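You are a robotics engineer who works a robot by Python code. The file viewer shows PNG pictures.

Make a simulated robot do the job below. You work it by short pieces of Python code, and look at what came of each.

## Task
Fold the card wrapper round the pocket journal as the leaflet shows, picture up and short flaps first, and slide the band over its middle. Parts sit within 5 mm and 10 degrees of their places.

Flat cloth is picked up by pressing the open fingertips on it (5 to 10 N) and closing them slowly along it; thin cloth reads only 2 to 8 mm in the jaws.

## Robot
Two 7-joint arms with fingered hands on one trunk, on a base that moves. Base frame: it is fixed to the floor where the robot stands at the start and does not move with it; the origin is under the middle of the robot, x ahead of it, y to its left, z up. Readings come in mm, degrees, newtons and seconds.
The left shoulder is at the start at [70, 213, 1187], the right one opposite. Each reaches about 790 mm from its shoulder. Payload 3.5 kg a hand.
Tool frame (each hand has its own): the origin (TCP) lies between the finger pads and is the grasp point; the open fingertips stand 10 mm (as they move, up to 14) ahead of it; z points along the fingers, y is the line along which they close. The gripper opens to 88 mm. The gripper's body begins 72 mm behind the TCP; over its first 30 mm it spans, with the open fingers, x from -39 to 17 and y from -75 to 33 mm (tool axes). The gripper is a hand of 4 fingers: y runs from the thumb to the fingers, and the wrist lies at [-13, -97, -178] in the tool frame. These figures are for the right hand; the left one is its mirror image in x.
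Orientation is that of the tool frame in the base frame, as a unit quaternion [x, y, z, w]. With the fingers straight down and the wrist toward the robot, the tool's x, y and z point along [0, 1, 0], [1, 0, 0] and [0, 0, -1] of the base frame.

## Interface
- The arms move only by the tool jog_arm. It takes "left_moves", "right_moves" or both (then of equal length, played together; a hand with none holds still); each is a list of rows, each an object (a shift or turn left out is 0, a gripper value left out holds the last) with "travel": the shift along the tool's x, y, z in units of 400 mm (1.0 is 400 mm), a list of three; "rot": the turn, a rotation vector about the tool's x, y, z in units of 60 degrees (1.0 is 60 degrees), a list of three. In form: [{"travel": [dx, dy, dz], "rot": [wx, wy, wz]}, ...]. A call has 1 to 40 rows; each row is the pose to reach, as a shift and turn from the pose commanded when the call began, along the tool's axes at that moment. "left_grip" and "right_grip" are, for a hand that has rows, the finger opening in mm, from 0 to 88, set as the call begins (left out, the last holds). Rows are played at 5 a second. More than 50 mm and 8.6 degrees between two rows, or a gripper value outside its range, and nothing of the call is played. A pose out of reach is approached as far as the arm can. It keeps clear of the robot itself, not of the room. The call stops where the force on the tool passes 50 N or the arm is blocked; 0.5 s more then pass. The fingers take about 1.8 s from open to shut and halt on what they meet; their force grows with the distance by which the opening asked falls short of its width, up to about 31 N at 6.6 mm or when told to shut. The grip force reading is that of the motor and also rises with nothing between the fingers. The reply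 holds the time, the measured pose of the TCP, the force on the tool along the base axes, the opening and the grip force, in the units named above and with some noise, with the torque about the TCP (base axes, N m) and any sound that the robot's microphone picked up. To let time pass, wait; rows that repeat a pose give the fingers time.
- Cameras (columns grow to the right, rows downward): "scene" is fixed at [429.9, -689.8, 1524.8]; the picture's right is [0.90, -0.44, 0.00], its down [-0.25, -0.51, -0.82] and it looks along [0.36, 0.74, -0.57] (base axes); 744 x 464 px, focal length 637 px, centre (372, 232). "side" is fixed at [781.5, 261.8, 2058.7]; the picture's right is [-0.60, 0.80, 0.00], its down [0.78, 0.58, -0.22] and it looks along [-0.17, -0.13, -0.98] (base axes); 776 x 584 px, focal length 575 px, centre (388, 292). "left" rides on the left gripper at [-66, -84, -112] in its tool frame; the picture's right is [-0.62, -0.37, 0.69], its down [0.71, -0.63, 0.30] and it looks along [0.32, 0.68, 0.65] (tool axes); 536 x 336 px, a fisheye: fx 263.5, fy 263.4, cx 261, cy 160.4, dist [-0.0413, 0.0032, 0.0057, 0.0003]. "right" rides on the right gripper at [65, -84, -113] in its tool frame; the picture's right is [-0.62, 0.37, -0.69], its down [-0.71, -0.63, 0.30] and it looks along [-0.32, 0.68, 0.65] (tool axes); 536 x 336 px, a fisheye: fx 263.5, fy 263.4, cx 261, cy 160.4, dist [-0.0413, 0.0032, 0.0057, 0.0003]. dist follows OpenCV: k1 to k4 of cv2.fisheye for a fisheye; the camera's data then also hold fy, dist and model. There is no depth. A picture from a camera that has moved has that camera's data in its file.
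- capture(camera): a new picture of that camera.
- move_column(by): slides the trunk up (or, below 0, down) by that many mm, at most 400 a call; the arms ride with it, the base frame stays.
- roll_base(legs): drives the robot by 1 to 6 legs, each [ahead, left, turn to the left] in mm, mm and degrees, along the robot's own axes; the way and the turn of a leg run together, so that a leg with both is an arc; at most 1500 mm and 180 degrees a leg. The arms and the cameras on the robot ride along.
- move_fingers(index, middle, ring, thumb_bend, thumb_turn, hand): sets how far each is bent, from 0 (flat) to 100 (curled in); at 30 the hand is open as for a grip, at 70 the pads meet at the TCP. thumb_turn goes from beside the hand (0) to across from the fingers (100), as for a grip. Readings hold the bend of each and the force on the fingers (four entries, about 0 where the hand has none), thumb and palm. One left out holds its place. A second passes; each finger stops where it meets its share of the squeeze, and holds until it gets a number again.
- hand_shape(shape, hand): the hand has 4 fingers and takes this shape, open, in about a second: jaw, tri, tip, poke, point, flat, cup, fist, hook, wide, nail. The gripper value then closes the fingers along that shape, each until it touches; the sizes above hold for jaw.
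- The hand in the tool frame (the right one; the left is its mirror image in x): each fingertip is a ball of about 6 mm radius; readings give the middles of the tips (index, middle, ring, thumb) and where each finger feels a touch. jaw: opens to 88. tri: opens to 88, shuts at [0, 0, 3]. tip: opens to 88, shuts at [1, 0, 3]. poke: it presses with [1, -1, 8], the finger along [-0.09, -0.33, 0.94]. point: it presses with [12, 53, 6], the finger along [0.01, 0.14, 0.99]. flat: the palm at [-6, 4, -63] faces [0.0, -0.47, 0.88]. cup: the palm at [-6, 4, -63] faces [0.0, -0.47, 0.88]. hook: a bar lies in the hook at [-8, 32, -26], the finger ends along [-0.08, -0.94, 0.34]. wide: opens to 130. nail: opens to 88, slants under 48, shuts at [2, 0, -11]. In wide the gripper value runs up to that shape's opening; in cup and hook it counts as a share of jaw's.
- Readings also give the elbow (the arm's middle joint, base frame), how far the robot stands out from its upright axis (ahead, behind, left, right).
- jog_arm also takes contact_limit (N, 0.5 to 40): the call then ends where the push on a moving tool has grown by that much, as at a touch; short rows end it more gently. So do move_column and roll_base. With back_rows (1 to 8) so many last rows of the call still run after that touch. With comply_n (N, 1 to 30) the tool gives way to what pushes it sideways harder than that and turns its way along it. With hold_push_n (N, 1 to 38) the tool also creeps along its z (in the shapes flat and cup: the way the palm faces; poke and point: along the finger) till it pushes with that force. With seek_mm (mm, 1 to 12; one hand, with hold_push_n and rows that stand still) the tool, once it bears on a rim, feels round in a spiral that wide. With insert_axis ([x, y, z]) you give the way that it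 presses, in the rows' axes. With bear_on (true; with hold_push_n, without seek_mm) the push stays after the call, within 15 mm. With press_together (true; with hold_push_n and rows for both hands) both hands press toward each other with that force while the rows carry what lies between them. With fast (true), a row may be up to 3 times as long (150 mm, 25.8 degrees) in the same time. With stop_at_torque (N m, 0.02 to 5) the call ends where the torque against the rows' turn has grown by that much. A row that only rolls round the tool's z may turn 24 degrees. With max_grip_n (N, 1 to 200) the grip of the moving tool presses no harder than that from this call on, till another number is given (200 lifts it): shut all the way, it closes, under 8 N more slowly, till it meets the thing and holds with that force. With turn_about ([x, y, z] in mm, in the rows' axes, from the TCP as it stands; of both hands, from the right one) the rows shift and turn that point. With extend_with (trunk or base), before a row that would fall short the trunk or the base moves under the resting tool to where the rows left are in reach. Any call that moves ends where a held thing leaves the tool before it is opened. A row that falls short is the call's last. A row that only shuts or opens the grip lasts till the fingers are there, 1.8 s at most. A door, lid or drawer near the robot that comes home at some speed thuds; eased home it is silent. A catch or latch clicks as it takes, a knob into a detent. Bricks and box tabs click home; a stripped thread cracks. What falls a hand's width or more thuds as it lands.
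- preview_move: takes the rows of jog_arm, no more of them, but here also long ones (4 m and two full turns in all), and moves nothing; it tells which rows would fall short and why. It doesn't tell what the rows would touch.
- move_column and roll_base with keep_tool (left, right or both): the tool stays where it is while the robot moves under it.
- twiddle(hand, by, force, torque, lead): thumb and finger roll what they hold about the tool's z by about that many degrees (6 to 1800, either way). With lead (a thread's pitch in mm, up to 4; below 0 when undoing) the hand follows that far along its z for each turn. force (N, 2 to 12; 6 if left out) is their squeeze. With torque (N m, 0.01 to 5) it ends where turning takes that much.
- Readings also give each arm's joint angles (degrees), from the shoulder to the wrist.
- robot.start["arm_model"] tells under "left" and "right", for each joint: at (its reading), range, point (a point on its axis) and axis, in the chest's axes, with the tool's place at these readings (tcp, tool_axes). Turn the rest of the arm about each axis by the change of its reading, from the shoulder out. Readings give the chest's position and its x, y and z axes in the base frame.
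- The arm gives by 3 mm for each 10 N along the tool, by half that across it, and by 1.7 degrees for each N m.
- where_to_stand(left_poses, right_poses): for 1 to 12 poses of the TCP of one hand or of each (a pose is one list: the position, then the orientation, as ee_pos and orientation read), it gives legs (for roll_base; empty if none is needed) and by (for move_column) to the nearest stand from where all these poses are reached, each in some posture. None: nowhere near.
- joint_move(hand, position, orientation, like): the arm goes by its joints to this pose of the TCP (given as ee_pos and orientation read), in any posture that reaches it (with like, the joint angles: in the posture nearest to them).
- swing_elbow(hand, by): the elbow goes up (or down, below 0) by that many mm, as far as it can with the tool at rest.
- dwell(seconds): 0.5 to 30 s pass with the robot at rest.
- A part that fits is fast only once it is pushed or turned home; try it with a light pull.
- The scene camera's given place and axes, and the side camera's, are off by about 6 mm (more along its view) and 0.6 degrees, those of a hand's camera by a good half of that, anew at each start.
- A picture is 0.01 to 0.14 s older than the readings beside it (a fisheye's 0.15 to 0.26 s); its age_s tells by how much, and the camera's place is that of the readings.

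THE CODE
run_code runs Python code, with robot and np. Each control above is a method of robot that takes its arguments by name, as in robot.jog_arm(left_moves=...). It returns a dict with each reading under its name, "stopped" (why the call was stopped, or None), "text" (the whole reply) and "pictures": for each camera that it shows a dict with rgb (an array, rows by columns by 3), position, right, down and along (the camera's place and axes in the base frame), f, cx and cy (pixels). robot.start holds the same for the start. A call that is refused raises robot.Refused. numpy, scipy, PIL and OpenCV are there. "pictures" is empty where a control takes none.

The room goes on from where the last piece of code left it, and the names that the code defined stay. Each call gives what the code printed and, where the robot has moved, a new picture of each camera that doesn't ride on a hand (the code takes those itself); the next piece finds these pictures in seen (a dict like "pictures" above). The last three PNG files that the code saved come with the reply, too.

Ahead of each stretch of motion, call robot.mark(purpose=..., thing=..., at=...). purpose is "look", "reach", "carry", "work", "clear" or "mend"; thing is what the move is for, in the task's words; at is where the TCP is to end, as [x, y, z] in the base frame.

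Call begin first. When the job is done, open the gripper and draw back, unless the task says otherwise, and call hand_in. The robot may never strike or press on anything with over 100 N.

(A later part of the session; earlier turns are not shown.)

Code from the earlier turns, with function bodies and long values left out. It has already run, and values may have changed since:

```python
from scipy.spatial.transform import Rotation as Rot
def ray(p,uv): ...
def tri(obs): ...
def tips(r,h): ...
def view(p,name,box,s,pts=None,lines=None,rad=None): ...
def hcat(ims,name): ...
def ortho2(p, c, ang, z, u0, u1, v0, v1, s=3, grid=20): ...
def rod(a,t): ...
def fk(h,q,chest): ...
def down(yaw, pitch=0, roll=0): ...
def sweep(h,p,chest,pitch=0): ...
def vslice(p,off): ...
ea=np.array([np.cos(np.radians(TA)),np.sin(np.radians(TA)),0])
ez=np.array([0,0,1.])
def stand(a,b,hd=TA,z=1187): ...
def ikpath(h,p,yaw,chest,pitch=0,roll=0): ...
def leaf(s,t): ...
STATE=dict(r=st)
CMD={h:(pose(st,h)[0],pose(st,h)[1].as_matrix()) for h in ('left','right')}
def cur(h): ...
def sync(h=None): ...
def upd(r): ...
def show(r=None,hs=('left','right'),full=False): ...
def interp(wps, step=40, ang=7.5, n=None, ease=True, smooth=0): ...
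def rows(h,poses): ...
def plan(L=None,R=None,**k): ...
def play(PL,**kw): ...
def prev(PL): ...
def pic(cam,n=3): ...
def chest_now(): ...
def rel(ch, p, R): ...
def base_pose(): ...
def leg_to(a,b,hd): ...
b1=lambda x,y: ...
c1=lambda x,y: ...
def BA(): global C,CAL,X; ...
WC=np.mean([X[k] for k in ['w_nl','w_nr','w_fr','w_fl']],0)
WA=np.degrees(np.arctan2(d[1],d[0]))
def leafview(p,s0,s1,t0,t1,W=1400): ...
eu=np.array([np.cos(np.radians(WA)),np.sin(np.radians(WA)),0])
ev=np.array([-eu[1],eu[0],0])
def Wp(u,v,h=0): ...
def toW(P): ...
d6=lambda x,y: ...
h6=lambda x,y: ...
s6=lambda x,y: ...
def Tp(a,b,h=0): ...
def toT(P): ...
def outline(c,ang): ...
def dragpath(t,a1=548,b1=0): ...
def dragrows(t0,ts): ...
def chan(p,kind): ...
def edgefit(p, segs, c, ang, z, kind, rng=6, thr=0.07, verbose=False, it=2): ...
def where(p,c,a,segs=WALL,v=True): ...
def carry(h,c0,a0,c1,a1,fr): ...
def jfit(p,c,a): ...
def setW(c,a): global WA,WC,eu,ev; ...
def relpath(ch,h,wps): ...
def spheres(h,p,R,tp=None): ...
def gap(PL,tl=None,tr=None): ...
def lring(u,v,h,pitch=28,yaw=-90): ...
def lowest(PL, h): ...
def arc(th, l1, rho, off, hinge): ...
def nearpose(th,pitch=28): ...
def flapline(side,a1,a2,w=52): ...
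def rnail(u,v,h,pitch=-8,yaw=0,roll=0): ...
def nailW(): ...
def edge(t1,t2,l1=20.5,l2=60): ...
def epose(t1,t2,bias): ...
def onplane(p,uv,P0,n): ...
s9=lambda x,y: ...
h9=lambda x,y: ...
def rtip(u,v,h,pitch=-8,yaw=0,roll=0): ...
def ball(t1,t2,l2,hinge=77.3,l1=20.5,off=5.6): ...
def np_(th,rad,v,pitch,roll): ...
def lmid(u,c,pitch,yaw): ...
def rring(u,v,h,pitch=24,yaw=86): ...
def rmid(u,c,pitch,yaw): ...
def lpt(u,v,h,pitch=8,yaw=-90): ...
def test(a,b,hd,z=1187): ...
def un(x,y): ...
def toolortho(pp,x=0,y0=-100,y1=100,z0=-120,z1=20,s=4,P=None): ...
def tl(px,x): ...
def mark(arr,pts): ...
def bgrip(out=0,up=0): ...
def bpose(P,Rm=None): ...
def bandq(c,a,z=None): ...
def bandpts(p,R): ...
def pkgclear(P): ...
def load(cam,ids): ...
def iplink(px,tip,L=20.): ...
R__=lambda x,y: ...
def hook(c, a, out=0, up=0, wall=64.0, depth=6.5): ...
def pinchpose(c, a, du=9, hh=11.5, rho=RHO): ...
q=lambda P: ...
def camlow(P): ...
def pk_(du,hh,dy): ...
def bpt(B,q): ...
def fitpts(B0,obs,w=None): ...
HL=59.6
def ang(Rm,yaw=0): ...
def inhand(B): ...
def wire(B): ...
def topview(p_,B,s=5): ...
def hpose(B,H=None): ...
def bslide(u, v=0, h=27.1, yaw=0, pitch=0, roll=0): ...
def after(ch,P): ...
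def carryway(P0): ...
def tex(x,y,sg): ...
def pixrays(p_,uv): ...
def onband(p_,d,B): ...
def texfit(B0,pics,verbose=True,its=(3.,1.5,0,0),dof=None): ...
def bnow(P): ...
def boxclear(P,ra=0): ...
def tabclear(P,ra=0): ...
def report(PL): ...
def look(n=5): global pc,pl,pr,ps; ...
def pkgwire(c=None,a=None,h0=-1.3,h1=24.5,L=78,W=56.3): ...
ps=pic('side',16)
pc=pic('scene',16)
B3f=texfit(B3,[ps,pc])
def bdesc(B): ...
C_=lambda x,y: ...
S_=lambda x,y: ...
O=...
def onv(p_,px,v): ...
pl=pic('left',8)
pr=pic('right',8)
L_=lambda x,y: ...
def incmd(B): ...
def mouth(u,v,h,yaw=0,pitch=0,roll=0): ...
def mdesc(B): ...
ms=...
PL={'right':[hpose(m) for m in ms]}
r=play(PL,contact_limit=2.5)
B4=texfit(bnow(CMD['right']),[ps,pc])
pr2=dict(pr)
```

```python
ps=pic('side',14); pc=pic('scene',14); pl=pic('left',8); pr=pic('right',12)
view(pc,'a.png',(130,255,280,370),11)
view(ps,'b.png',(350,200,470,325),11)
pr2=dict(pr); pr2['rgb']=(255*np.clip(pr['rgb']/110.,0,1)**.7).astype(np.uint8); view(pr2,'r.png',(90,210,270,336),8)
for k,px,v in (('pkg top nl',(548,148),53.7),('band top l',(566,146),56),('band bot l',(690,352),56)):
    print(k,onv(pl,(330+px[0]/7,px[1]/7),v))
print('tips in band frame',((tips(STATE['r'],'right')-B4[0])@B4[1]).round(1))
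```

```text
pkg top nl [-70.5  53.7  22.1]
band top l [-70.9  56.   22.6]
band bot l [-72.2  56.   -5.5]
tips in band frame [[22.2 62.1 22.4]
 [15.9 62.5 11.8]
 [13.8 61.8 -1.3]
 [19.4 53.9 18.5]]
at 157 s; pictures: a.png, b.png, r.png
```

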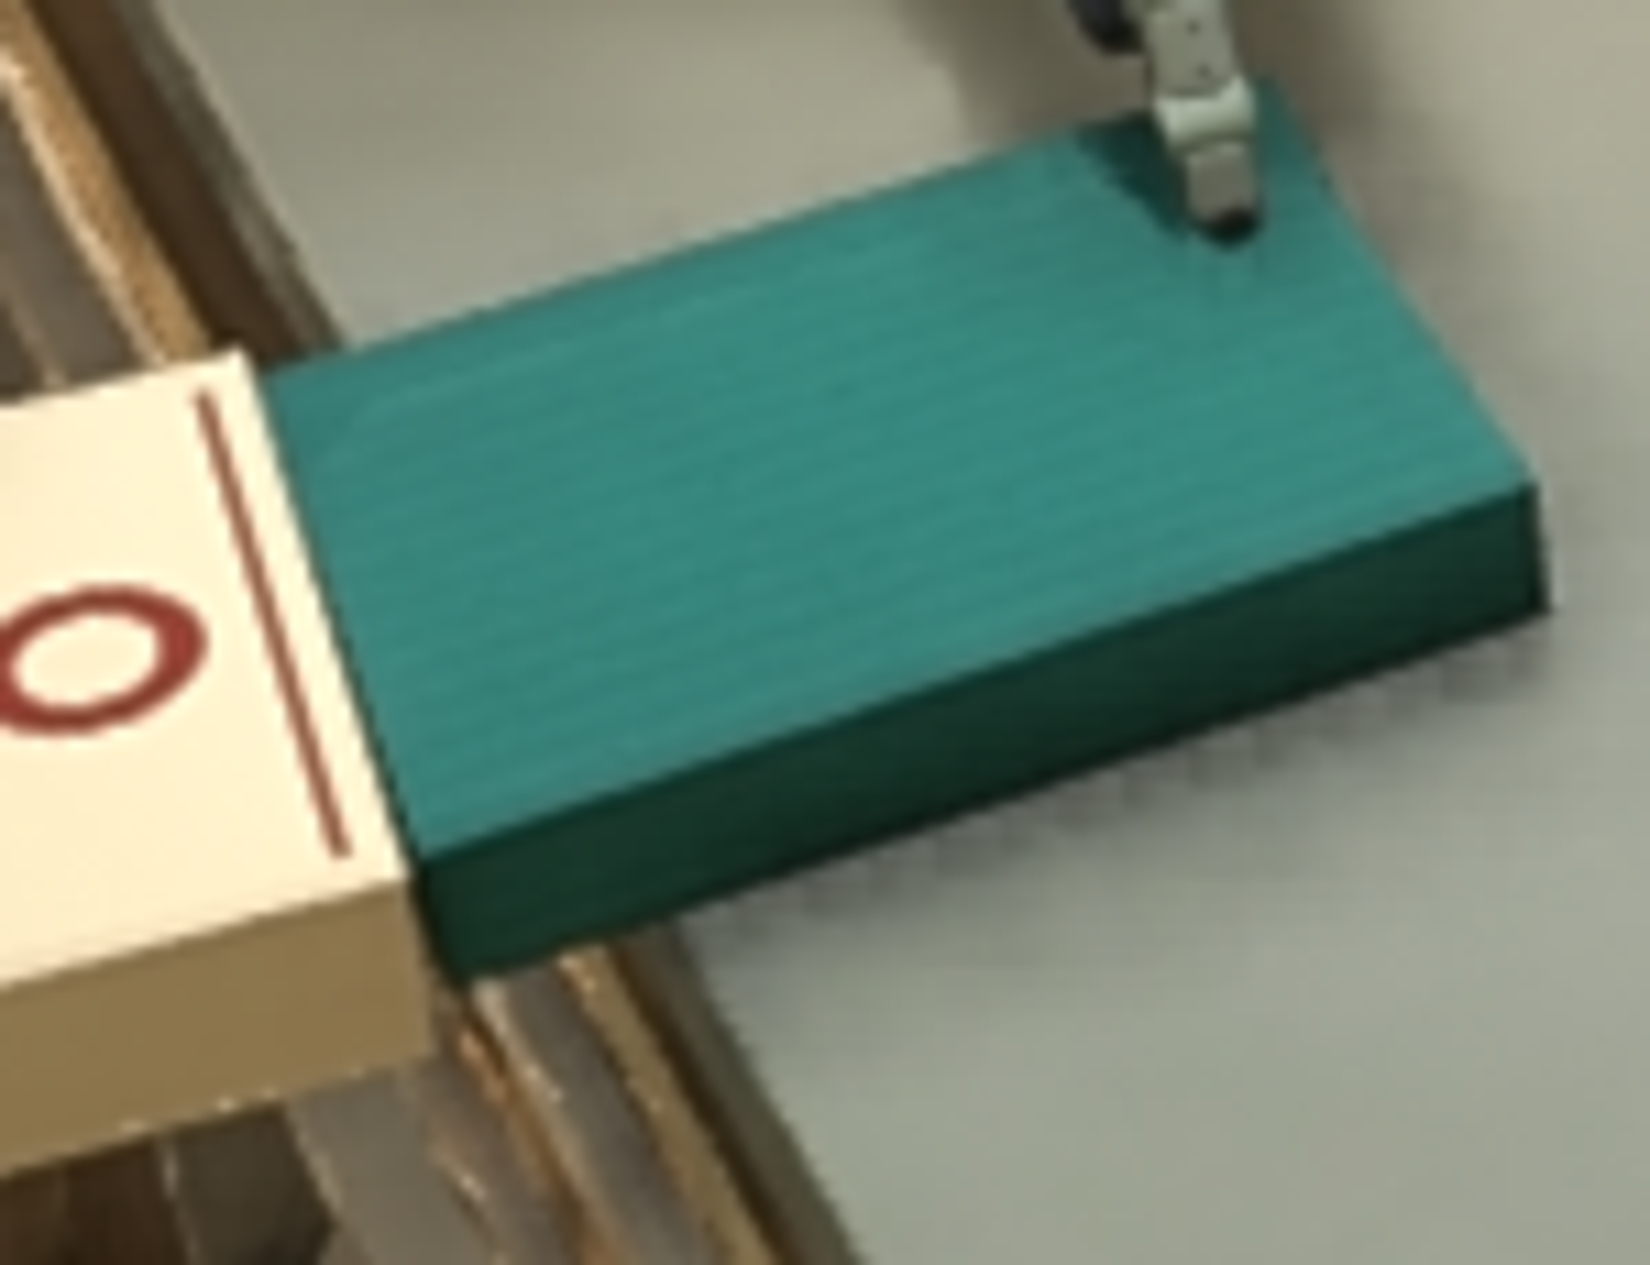

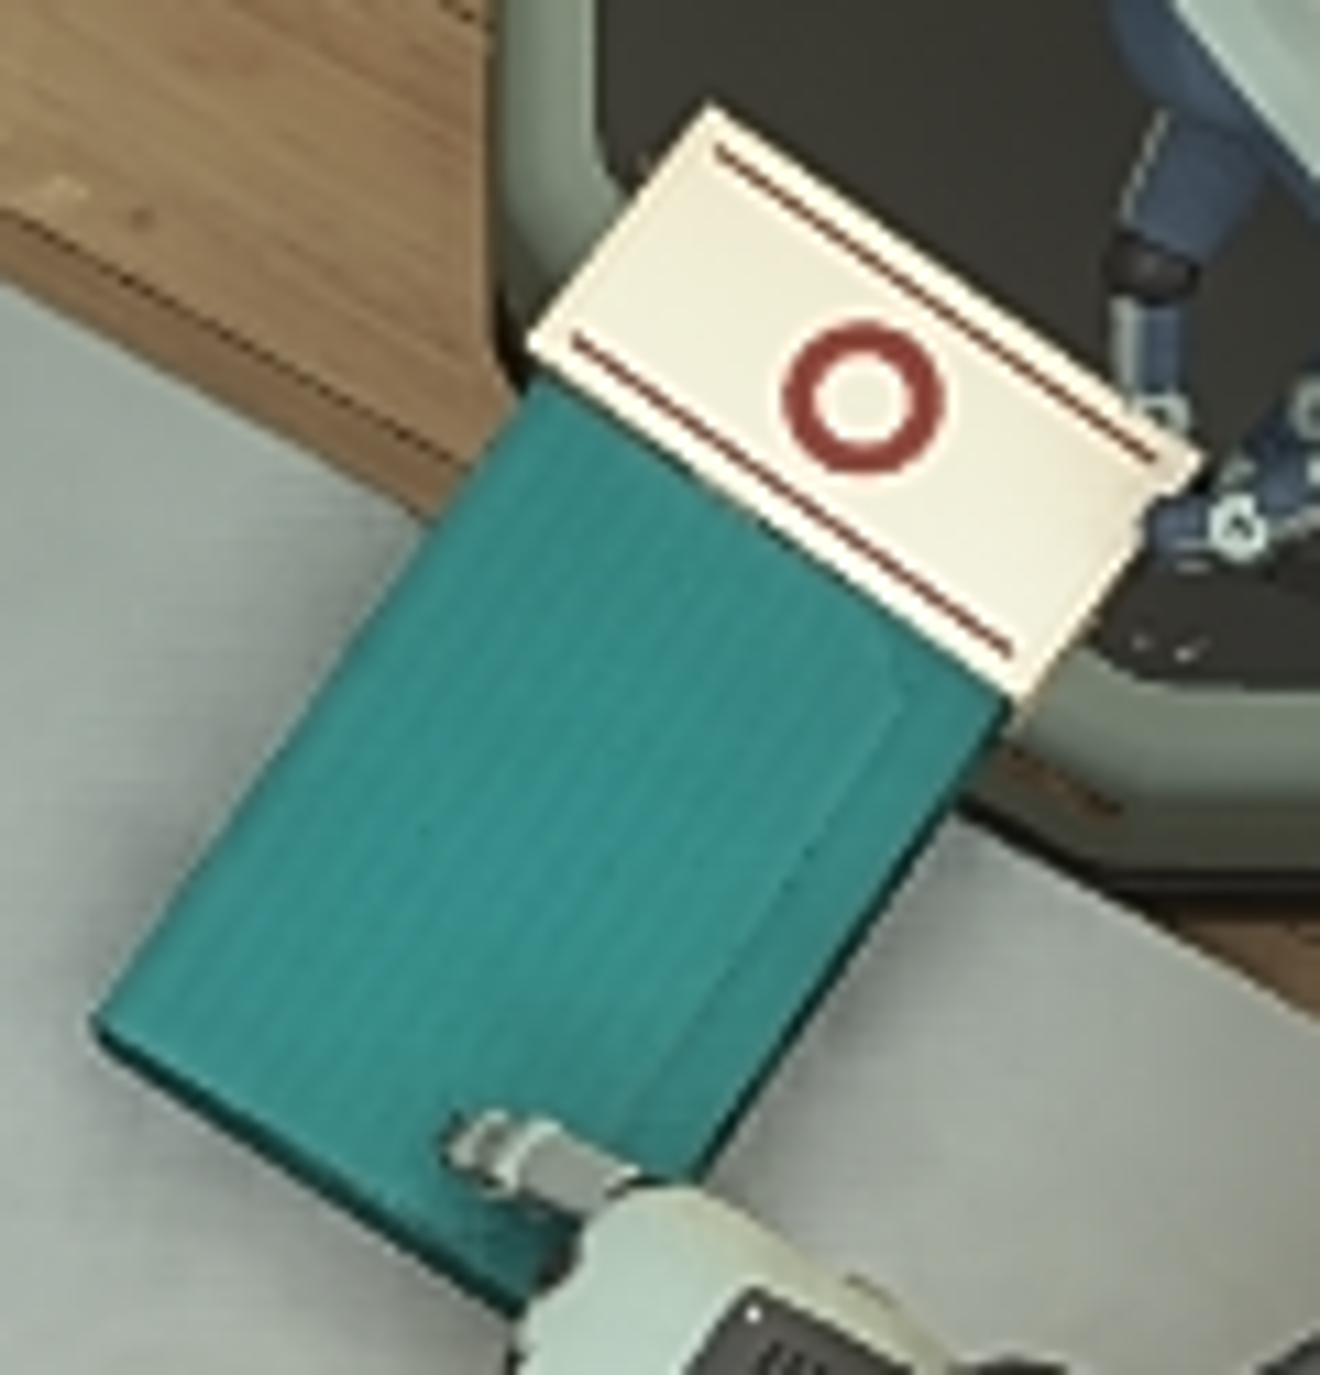

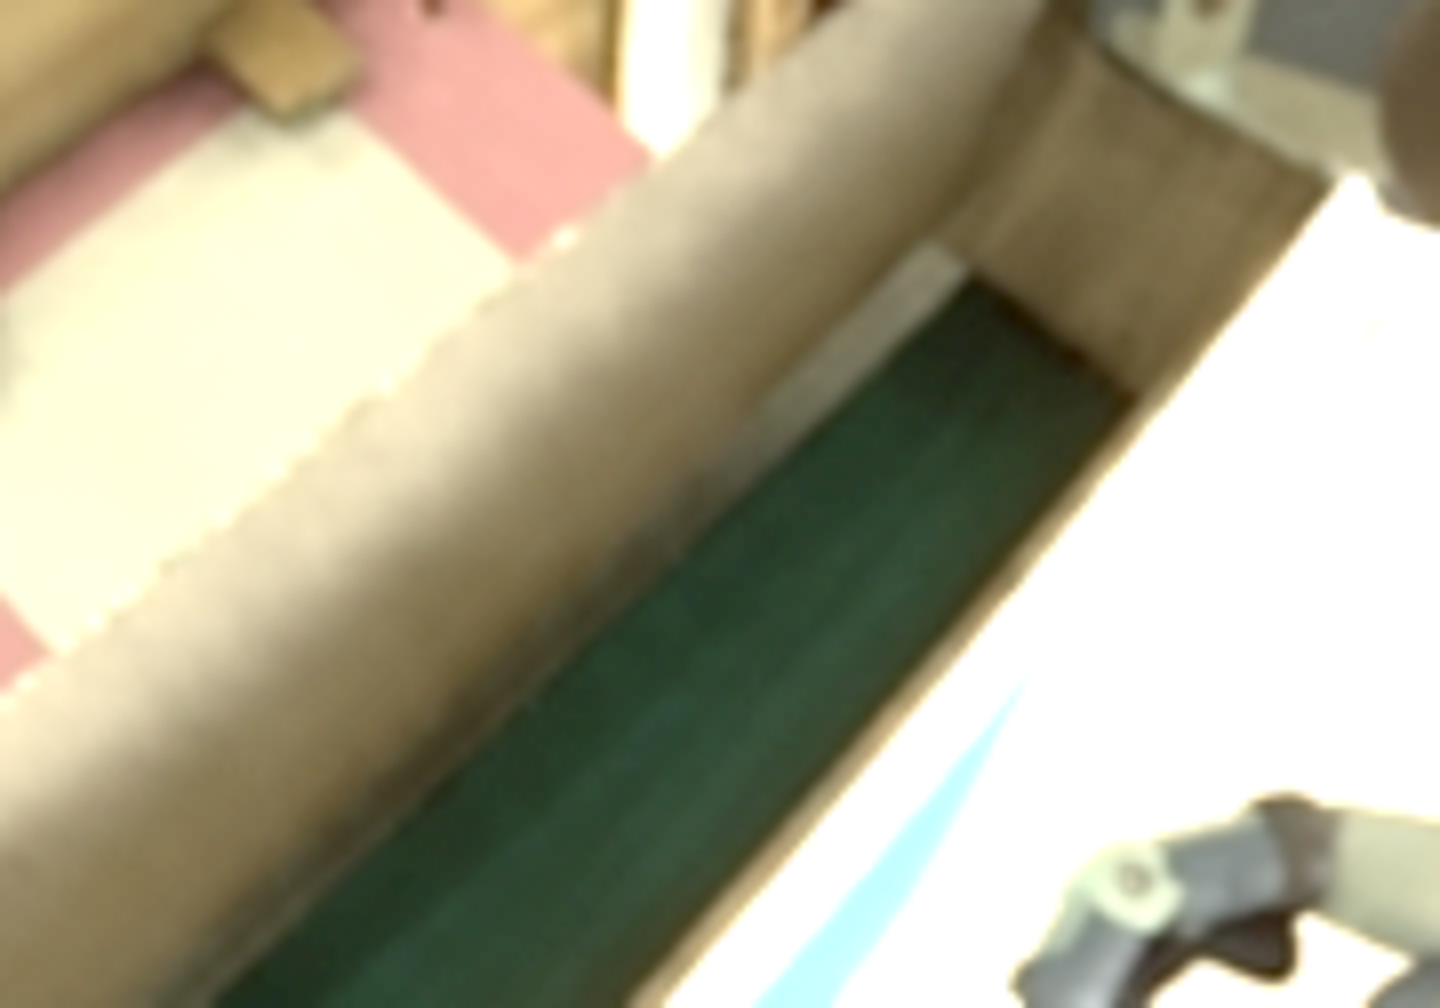

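```python
HH=incmd(B4)
ms=[mouth(-77.8,-2.8,26.9,-2.4,2.3,-.5),mouth(-78,-1.8,27.5,-1.8,2,0),mouth(-77,-1.3,27.7,-1,2,.1),mouth(-75.3,-1.1,27.7,-.3,2,.1)]+[mouth(u,-1.1,27.7,.2,2,.1) for u in (-73,-70.5,-68,-65.5,-63)]
PL={'right':[hpose(m) for m in ms]}; rr=prev(PL)
r=play(PL,contact_limit=2.5); show(r); print('cmd',PL['right'][-1][0].round(1))
look(8); B5=texfit(bnow(CMD['right']),[ps,pc]); print(mdesc(B5)); print('expected',mdesc(bnow(CMD['right'])))
def views():
    hcat([view(ps,None,(350,190,480,325),6.5),view(pc,None,(90,255,280,380),5)],'a.png')
    view(pl,'l.png',(300,0,500,130),6)
    pr2=dict(pr); pr2['rgb']=(255*np.clip(pr['rgb']/150.,0,1)**.65).astype(np.uint8); view(pr2,'r.png',(60,160,300,336),5)
views()
```

```text
every row is in reach
right fingertips at the last pose, as now bent (base frame): [[419.0, 162.0, 870.0], [426.0, 163.0, 880.0], [429.0, 161.0, 894.0], [422.0, 154.0, 873.0]]
t 158.9 stopped None base [41.4, 42.3, 6.5] chest [42.8, 44.3, 1187.9]
  left [605.4 177.9 879.7] y [0.04, -0.987, 0.153] z [0.003, -0.153, -0.988] F [0.2, -0.3, 4.1] M [-0.24, 0.01, 0.04] w 80.5 g 0.1 point
     q [96.5, 16.2, 34.4, 57.0, -13.7, -51.2, -92.1] ff [4.4, 0.0, 0.0, 0.0, 0.1, 0.0] tips [[-12.5, 51.8, 0.1], [7.1, -6.3, -47.8], [21.2, -8.4, -52.6], [-15.2, 25.9, -22.2]]
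  right [419.8 156.9 874.2] y [-0.315, 0.935, -0.163] z [0.806, 0.173, -0.565] F [-0.5, -0.3, 0.3] M [0.04, 0.0, -0.02] w 0.0 g 19.5 wide
     q [109.2, -10.9, 26.3, 124.3, -23.5, 58.6, -131.6] ff [11.2, 6.7, 0.1, 0.0, 17.6, 0.0] tips [[2.8, 5.3, 2.8], [-8.2, 2.5, 2.2], [-22.4, 2.6, -2.2], [-0.1, -4.3, 1.8]]
   left_still pressing with 4
   left_touch [[-12.1, 52.6, 4.1], None, None, None]
   right_touch [[4.3, 1.2, 2.6], [-7.0, -0.5, 3.7], None, [-1.1, -1.0, 1.7]]
   right joints allow a turn about the tool's z of [0.0, -30.0]
cmd [418.7 156.5 872.5]
  texfit rms 0.05 [1331, 1892]
('mouth top l,r', [[-63.3, 59.4, 27.9], [-62.0, -59.8, 28.5]], ('u,v,h', [-92.6, -0.5, 29.4], 'roll,pitch,yaw', [-0.29, 2.33, 0.59]))
expected ('mouth top l,r', [[-63.2, 58.5, 27.8], [-62.8, -60.7, 27.6]], ('u,v,h', [-93.0, -1.2, 28.7], 'roll,pitch,yaw', [0.1, 2.0, 0.2]))
at 159 s; pictures: scene, side, a.png, l.png, r.png
```

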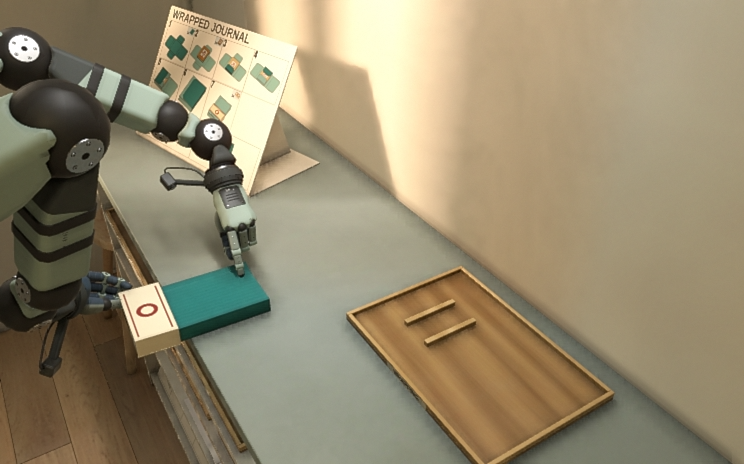

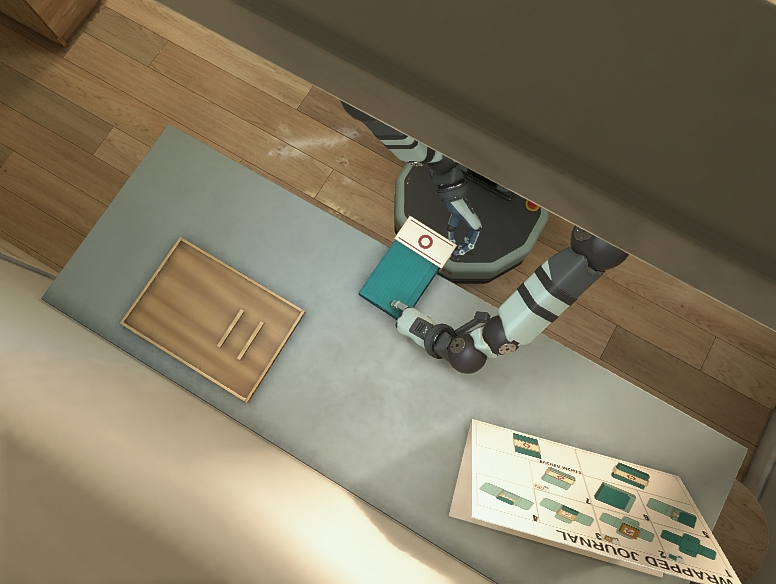

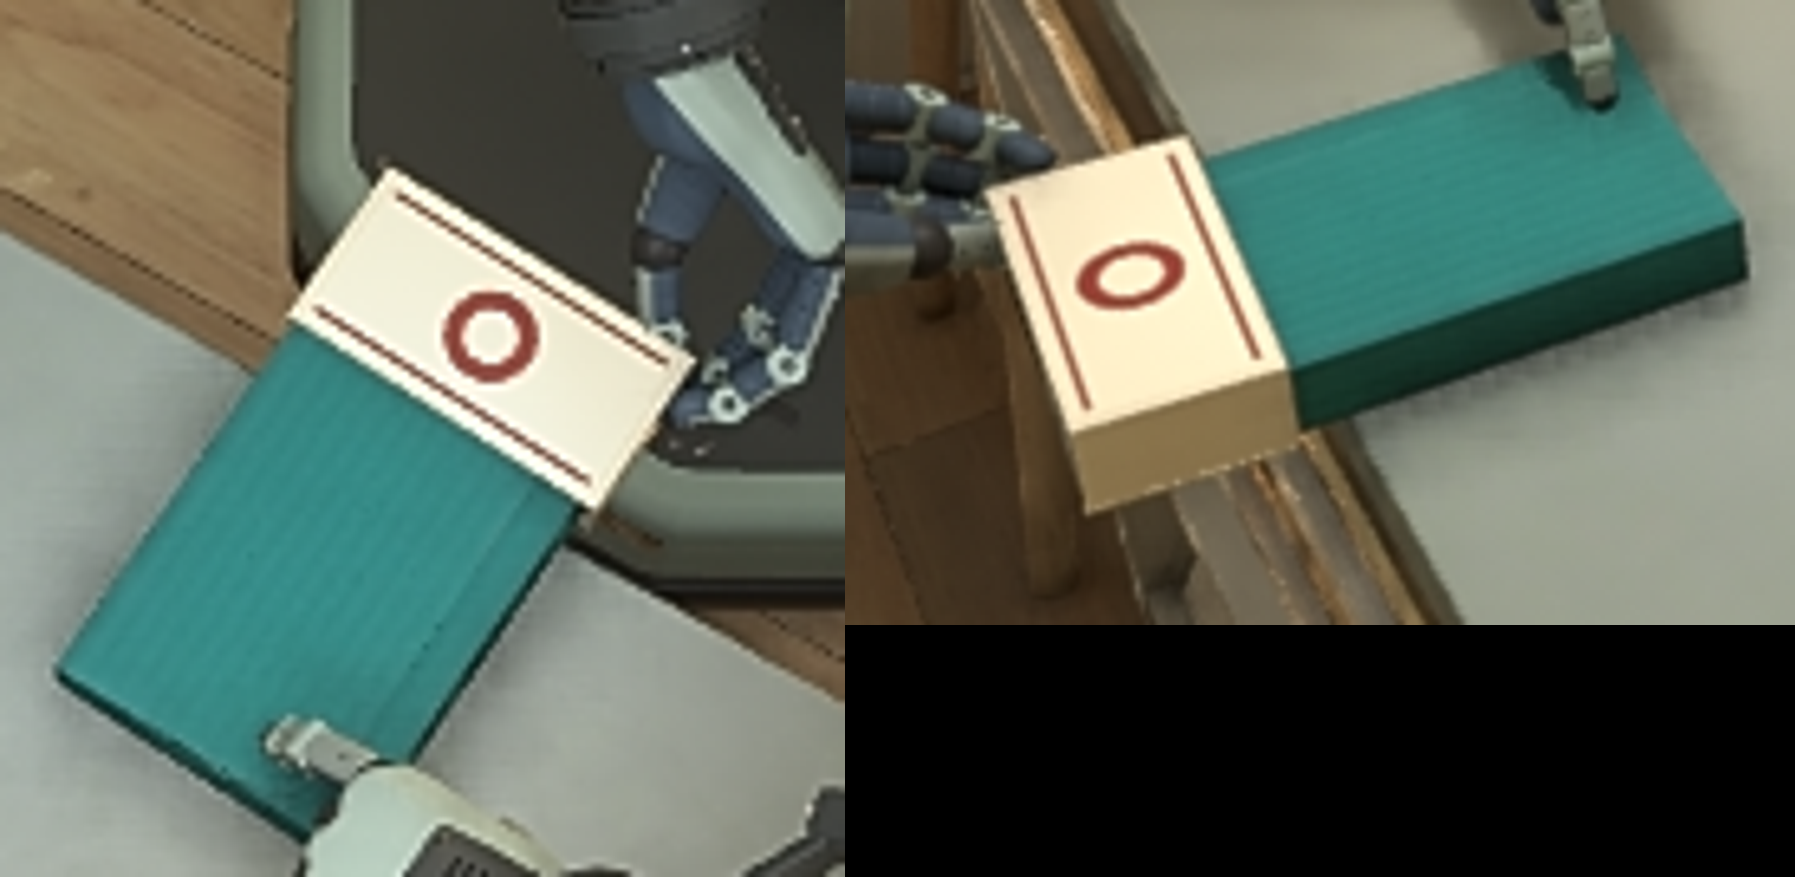

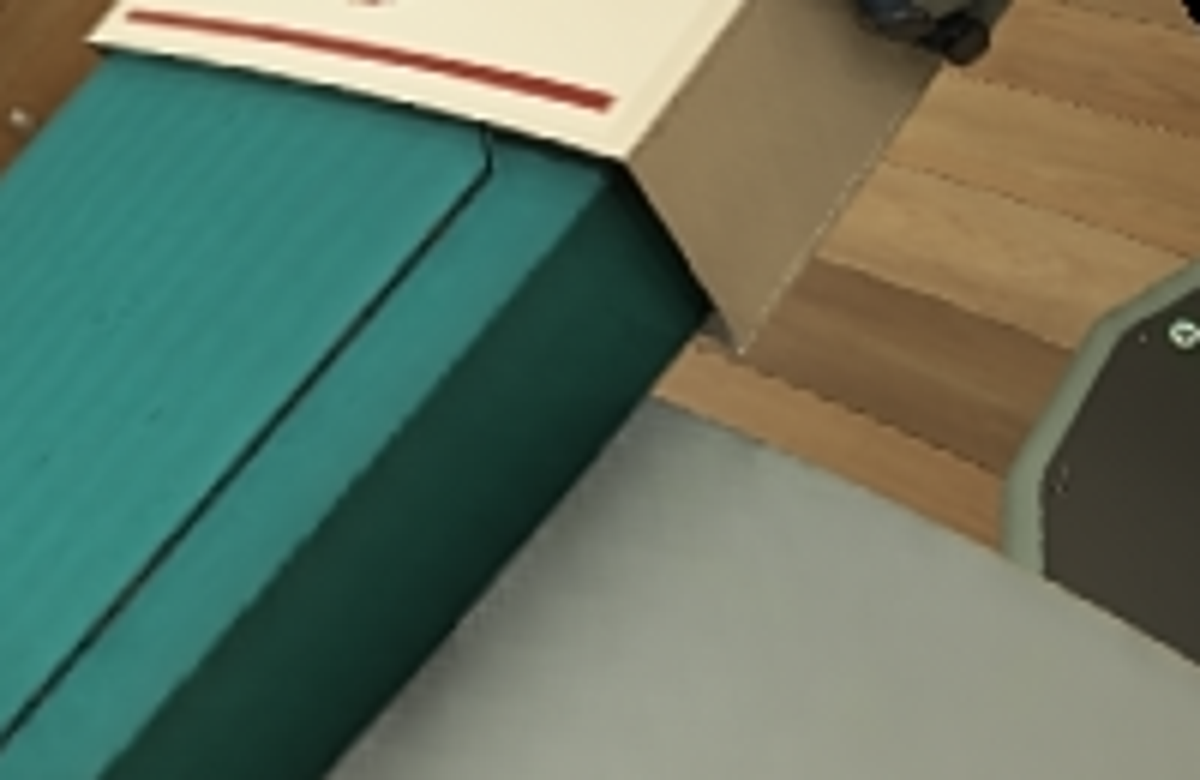

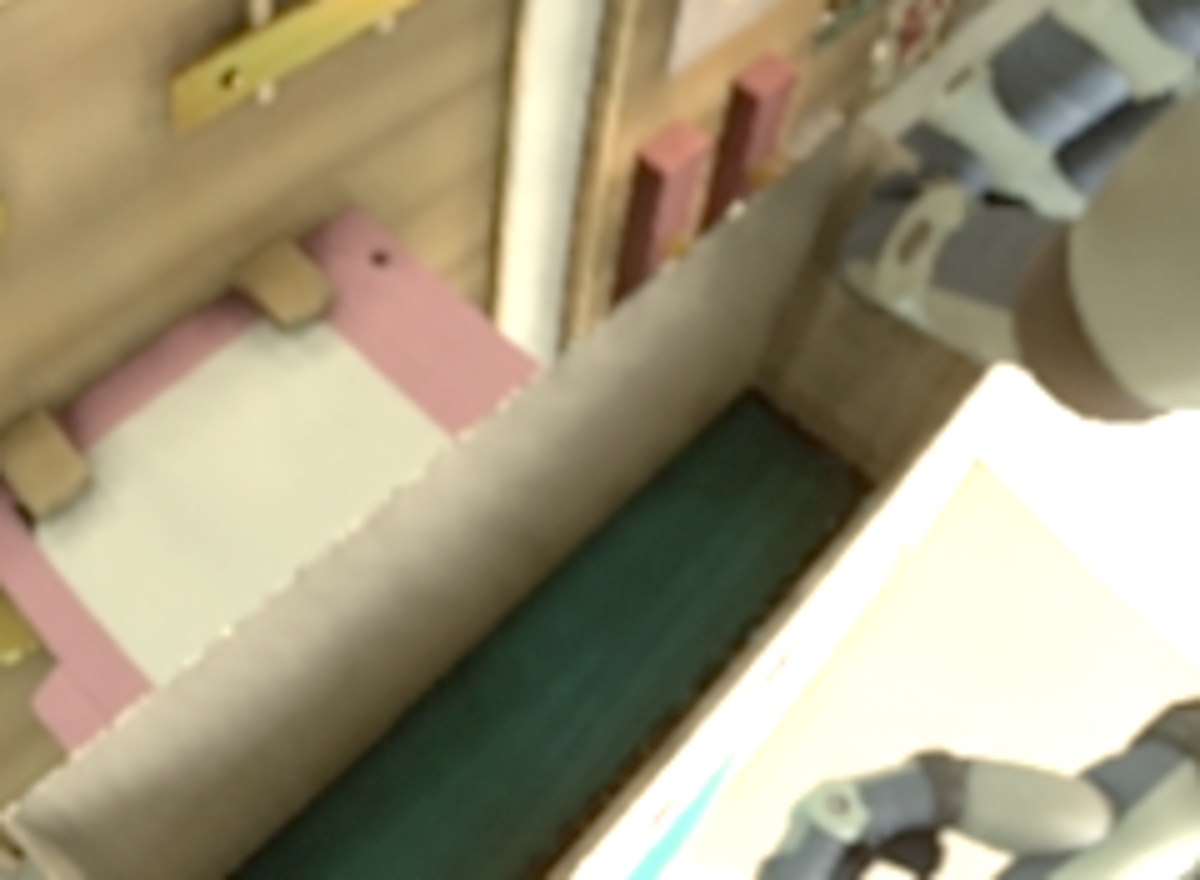

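```python
HH=incmd(B5)
ms=[mouth(-61.5,-.6,29.2,.4,2.2,-.3),mouth(-60.3,-.8,30.8,.3,2,-.4),mouth(-59.3,-1,32.4,.2,1.8,-.5),mouth(-58.5,-1,34,.2,1.6,-.6),mouth(-58,-1,35.3,.2,1.5,-.7)]
PL={'right':[hpose(m) for m in ms]}
rr=prev({'right':PL['right']+[hpose(mouth(u,-1,35,.2,1.5,-.7)) for u in (-50,-42,-34)]})
r=play(PL); show(r); print('cmd',PL['right'][-1][0].round(1))
look(8); B6=texfit(bnow(CMD['right']),[ps,pc]); print(mdesc(B6)); print('expected',mdesc(bnow(CMD['right'])))
print('mouth bottom',toW(bpt(B6,[(-30,HL,30.7),(-30,-HL,30.7)])).round(1)); views()
```

```text
every row is in reach
right fingertips at the last pose, as now bent (base frame): [[448.0, 162.0, 874.0], [455.0, 163.0, 884.0], [457.0, 166.0, 898.0], [452.0, 154.0, 879.0]]
t 160.3 stopped None base [41.4, 42.3, 6.5] chest [42.8, 44.5, 1187.9]
  left [604.7 178.4 881.4] y [0.04, -0.987, 0.155] z [0.003, -0.155, -0.988] F [0.1, 0.5, 3.2] M [-0.21, 0.04, 0.02] w 0.3 g 0.1 point
     q [96.7, 16.2, 34.4, 57.1, -13.7, -51.2, -92.0] ff [4.1, 0.0, 0.0, 0.0, 0.1, 0.1] tips [[-12.3, 53.0, -0.6], [7.1, -6.3, -47.8], [21.2, -8.4, -52.6], [-15.2, 25.9, -22.2]]
  right [423.5 156.5 879.7] y [-0.311, 0.935, -0.169] z [0.813, 0.169, -0.557] F [-1.0, 0.7, -2.0] M [0.06, 0.04, -0.04] w 0.0 g 20.2 wide
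     q [110.4, -10.6, 26.6, 124.5, -22.9, 58.3, -131.2] ff [11.6, 6.0, 0.1, 0.0, 17.4, 0.1] tips [[2.8, 5.3, 2.8], [-8.4, 2.6, 3.9], [-22.4, 2.6, -2.2], [-0.1, -4.3, 1.8]]
   left_still pressing with 4
   left_touch [[-10.5, 51.6, 4.9], None, None, None]
   right_touch [[4.4, 2.5, 3.3], [-7.2, -1.8, 3.3], None, [-1.0, -1.2, 2.0]]
   right joints allow a turn about the tool's z of [0.0, -30.0]
cmd [424.  156.1 878.5]
  texfit rms 0.053 [1375, 1833]
('mouth top l,r', [[-56.4, 59.3, 27.4], [-54.5, -59.9, 27.6]], ('u,v,h', [-85.1, -0.8, 32.3], 'roll,pitch,yaw', [-0.19, 9.21, 0.91]))
expected ('mouth top l,r', [[-58.2, 58.6, 34.6], [-57.8, -60.6, 36.0]], ('u,v,h', [-88.0, -1.1, 36.1], 'roll,pitch,yaw', [-0.7, 1.5, 0.21]))
mouth bottom [[-61.3  59.1  -2.9]
 [-59.4 -60.1  -2.7]]
at 160 s; pictures: scene, side, a.png, l.png, r.png
```

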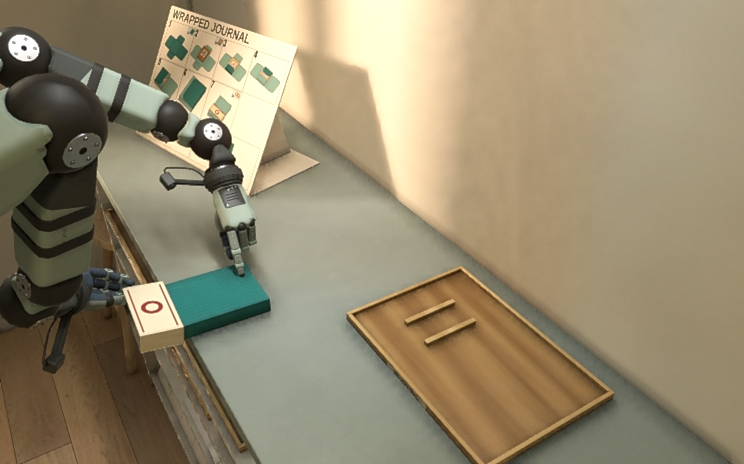

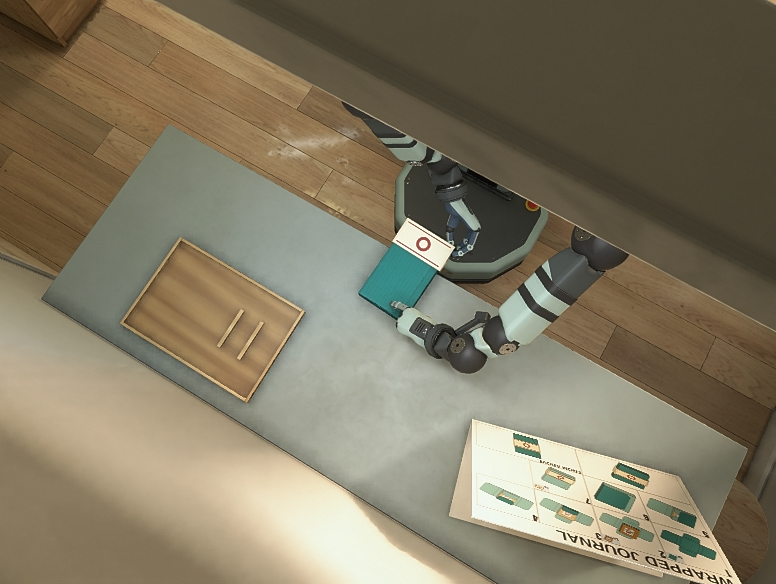

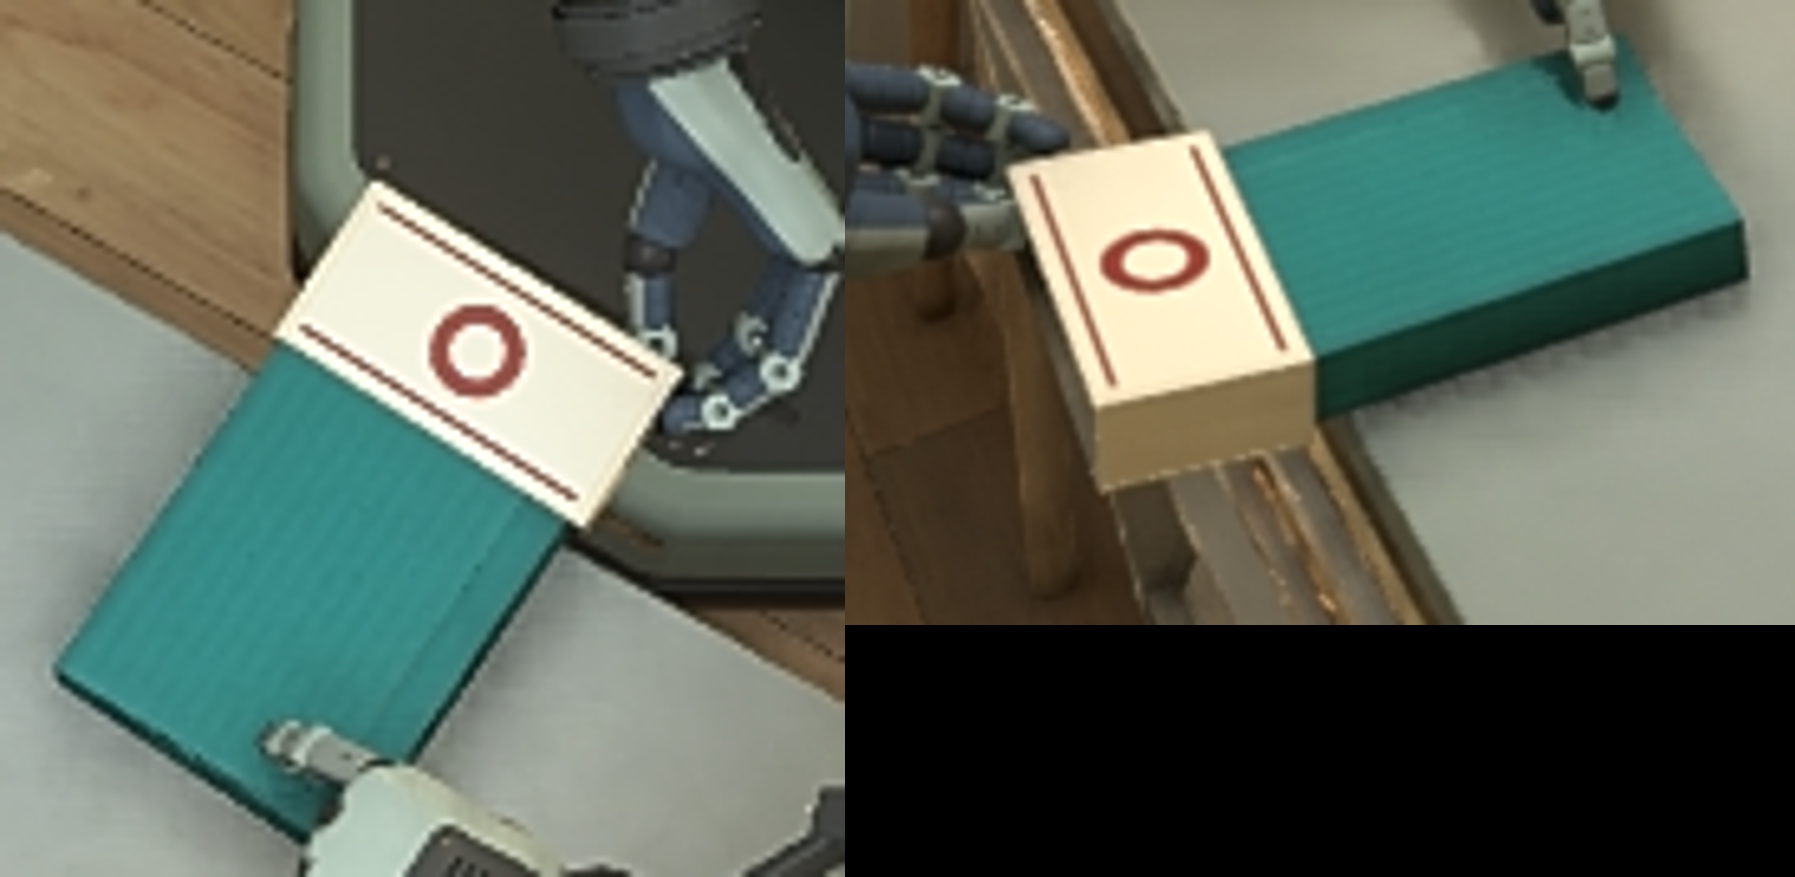

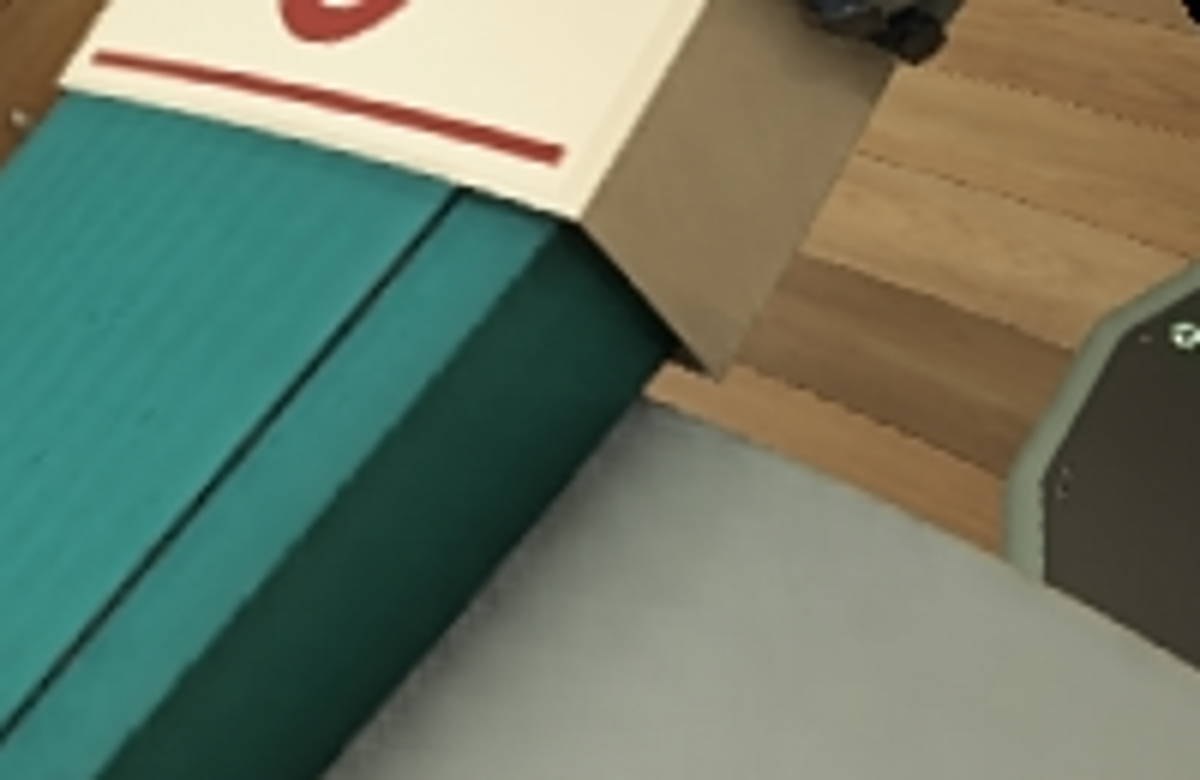

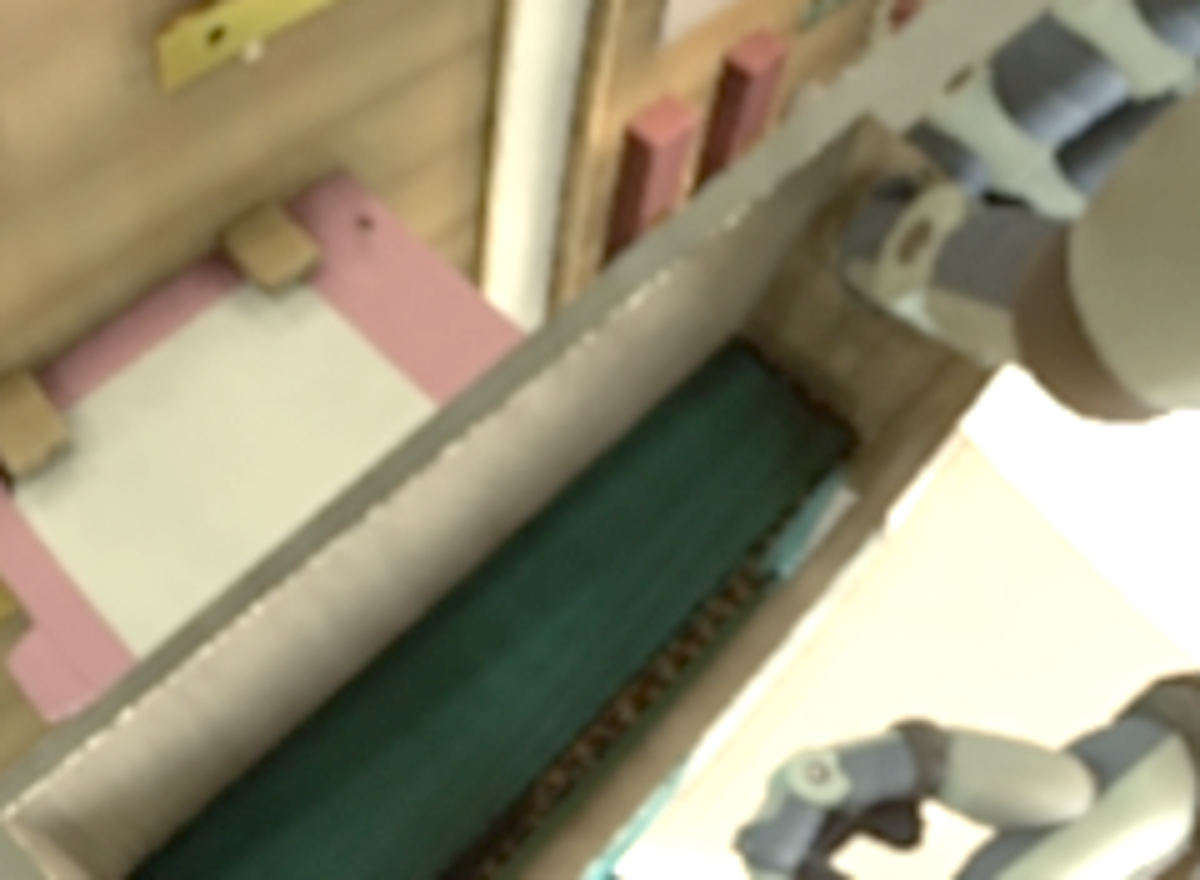

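```python
def inc(P,du=0,dv=0,dh=0,pitch=0,roll=0,yaw=0):
    piv=P[0]+P[1]@np.array([0,0,2.5]); M=rod(ez,np.radians(yaw))@rod(ev,np.radians(pitch))@rod(eu,np.radians(roll))
    return (piv+M@(P[0]-piv)+du*eu+dv*ev+dh*ez,M@P[1])
P0=CMD['right']
up=[inc(P0,.4*i,0,1.75*i,-1.5*i) for i in (1,2,3,4)]
fw=[inc(P0,du,0,dh,pt) for du,dh,pt in ((5,7,-7),(9,7,-8),(13,7,-9),(17,6,-10),(21,2,-10),(23,-3,-10))]
rr=prev({'right':up+fw})
if 'short' not in rr['text']:
    r=play({'right':up}); show(r); print('cmd',up[-1][0].round(1))
    look(8); HH=incmd(B6); B7=texfit((B6[0]+6*ez+1.6*eu,B6[1]),[ps,pc]); print(mdesc(B7))
    print('mouth bottom',toW(bpt(B7,[(-30,HL,30.7),(-30,-HL,30.7)])).round(1)); views()
    print('tips in band frame',((tips(STATE['r'],'right')-B7[0])@B7[1]).round(1))
```

```text
every row is in reach
right fingertips at the last pose, as now bent (base frame): [[448.0, 162.0, 871.0], [453.0, 164.0, 881.0], [453.0, 166.0, 896.0], [450.0, 154.0, 877.0]]
t 161.7 stopped None base [41.4, 42.3, 6.5] chest [43.7, 44.1, 1185.1]
  left [604.1 177.9 881.9] y [0.044, -0.987, 0.155] z [0.005, -0.155, -0.988] F [1.6, -0.1, 4.6] M [-0.29, 0.06, 0.07] w 0.3 g 0.1 point
     q [97.0, 16.3, 34.4, 57.3, -13.6, -51.1, -91.8] ff [5.0, 0.0, 0.0, 0.0, 0.0, 0.0] tips [[-12.3, 53.0, -0.6], [7.1, -6.3, -47.8], [21.2, -8.4, -52.6], [-15.2, 25.9, -22.2]]
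  right [426.1 156.2 885.1] y [-0.292, 0.937, -0.194] z [0.867, 0.174, -0.468] F [-0.3, 0.6, -1.6] M [0.07, 0.07, -0.04] w 0.0 g 20.1 wide
     q [108.0, -11.2, 24.9, 125.2, -31.7, 64.6, -143.5] ff [13.7, 4.9, 0.0, 0.0, 18.6, 0.0] tips [[4.2, 5.1, 3.0], [-8.3, 1.4, 4.0], [-22.4, 2.6, -2.2], [-0.1, -4.3, 1.8]]
   left_still pressing with 4
   left_touch [[-11.0, 53.1, 3.7], None, None, None]
   right_touch [[4.9, 2.8, 2.6], [-6.6, -1.3, 2.8], None, [-0.4, -0.7, 2.4]]
   right joints allow a turn about the tool's z of [0.0, 0.0]
cmd [425.5 156.2 885.2]
  texfit rms 0.053 [1376, 1863]
('mouth top l,r', [[-56.1, 58.8, 36.9], [-54.5, -60.4, 37.3]], ('u,v,h', [-85.1, -1.2, 40.0], 'roll,pitch,yaw', [-0.23, 5.66, 0.73]))
mouth bottom [[-59.1  58.6   6.3]
 [-57.5 -60.6   6.7]]
tips in band frame [[20.8 61.5 24.1]
 [14.9 61.6 12.4]
 [16.1 65.9 -2.3]
 [18.4 53.6 17.8]]
at 162 s; pictures: scene, side, a.png, l.png, r.png
```

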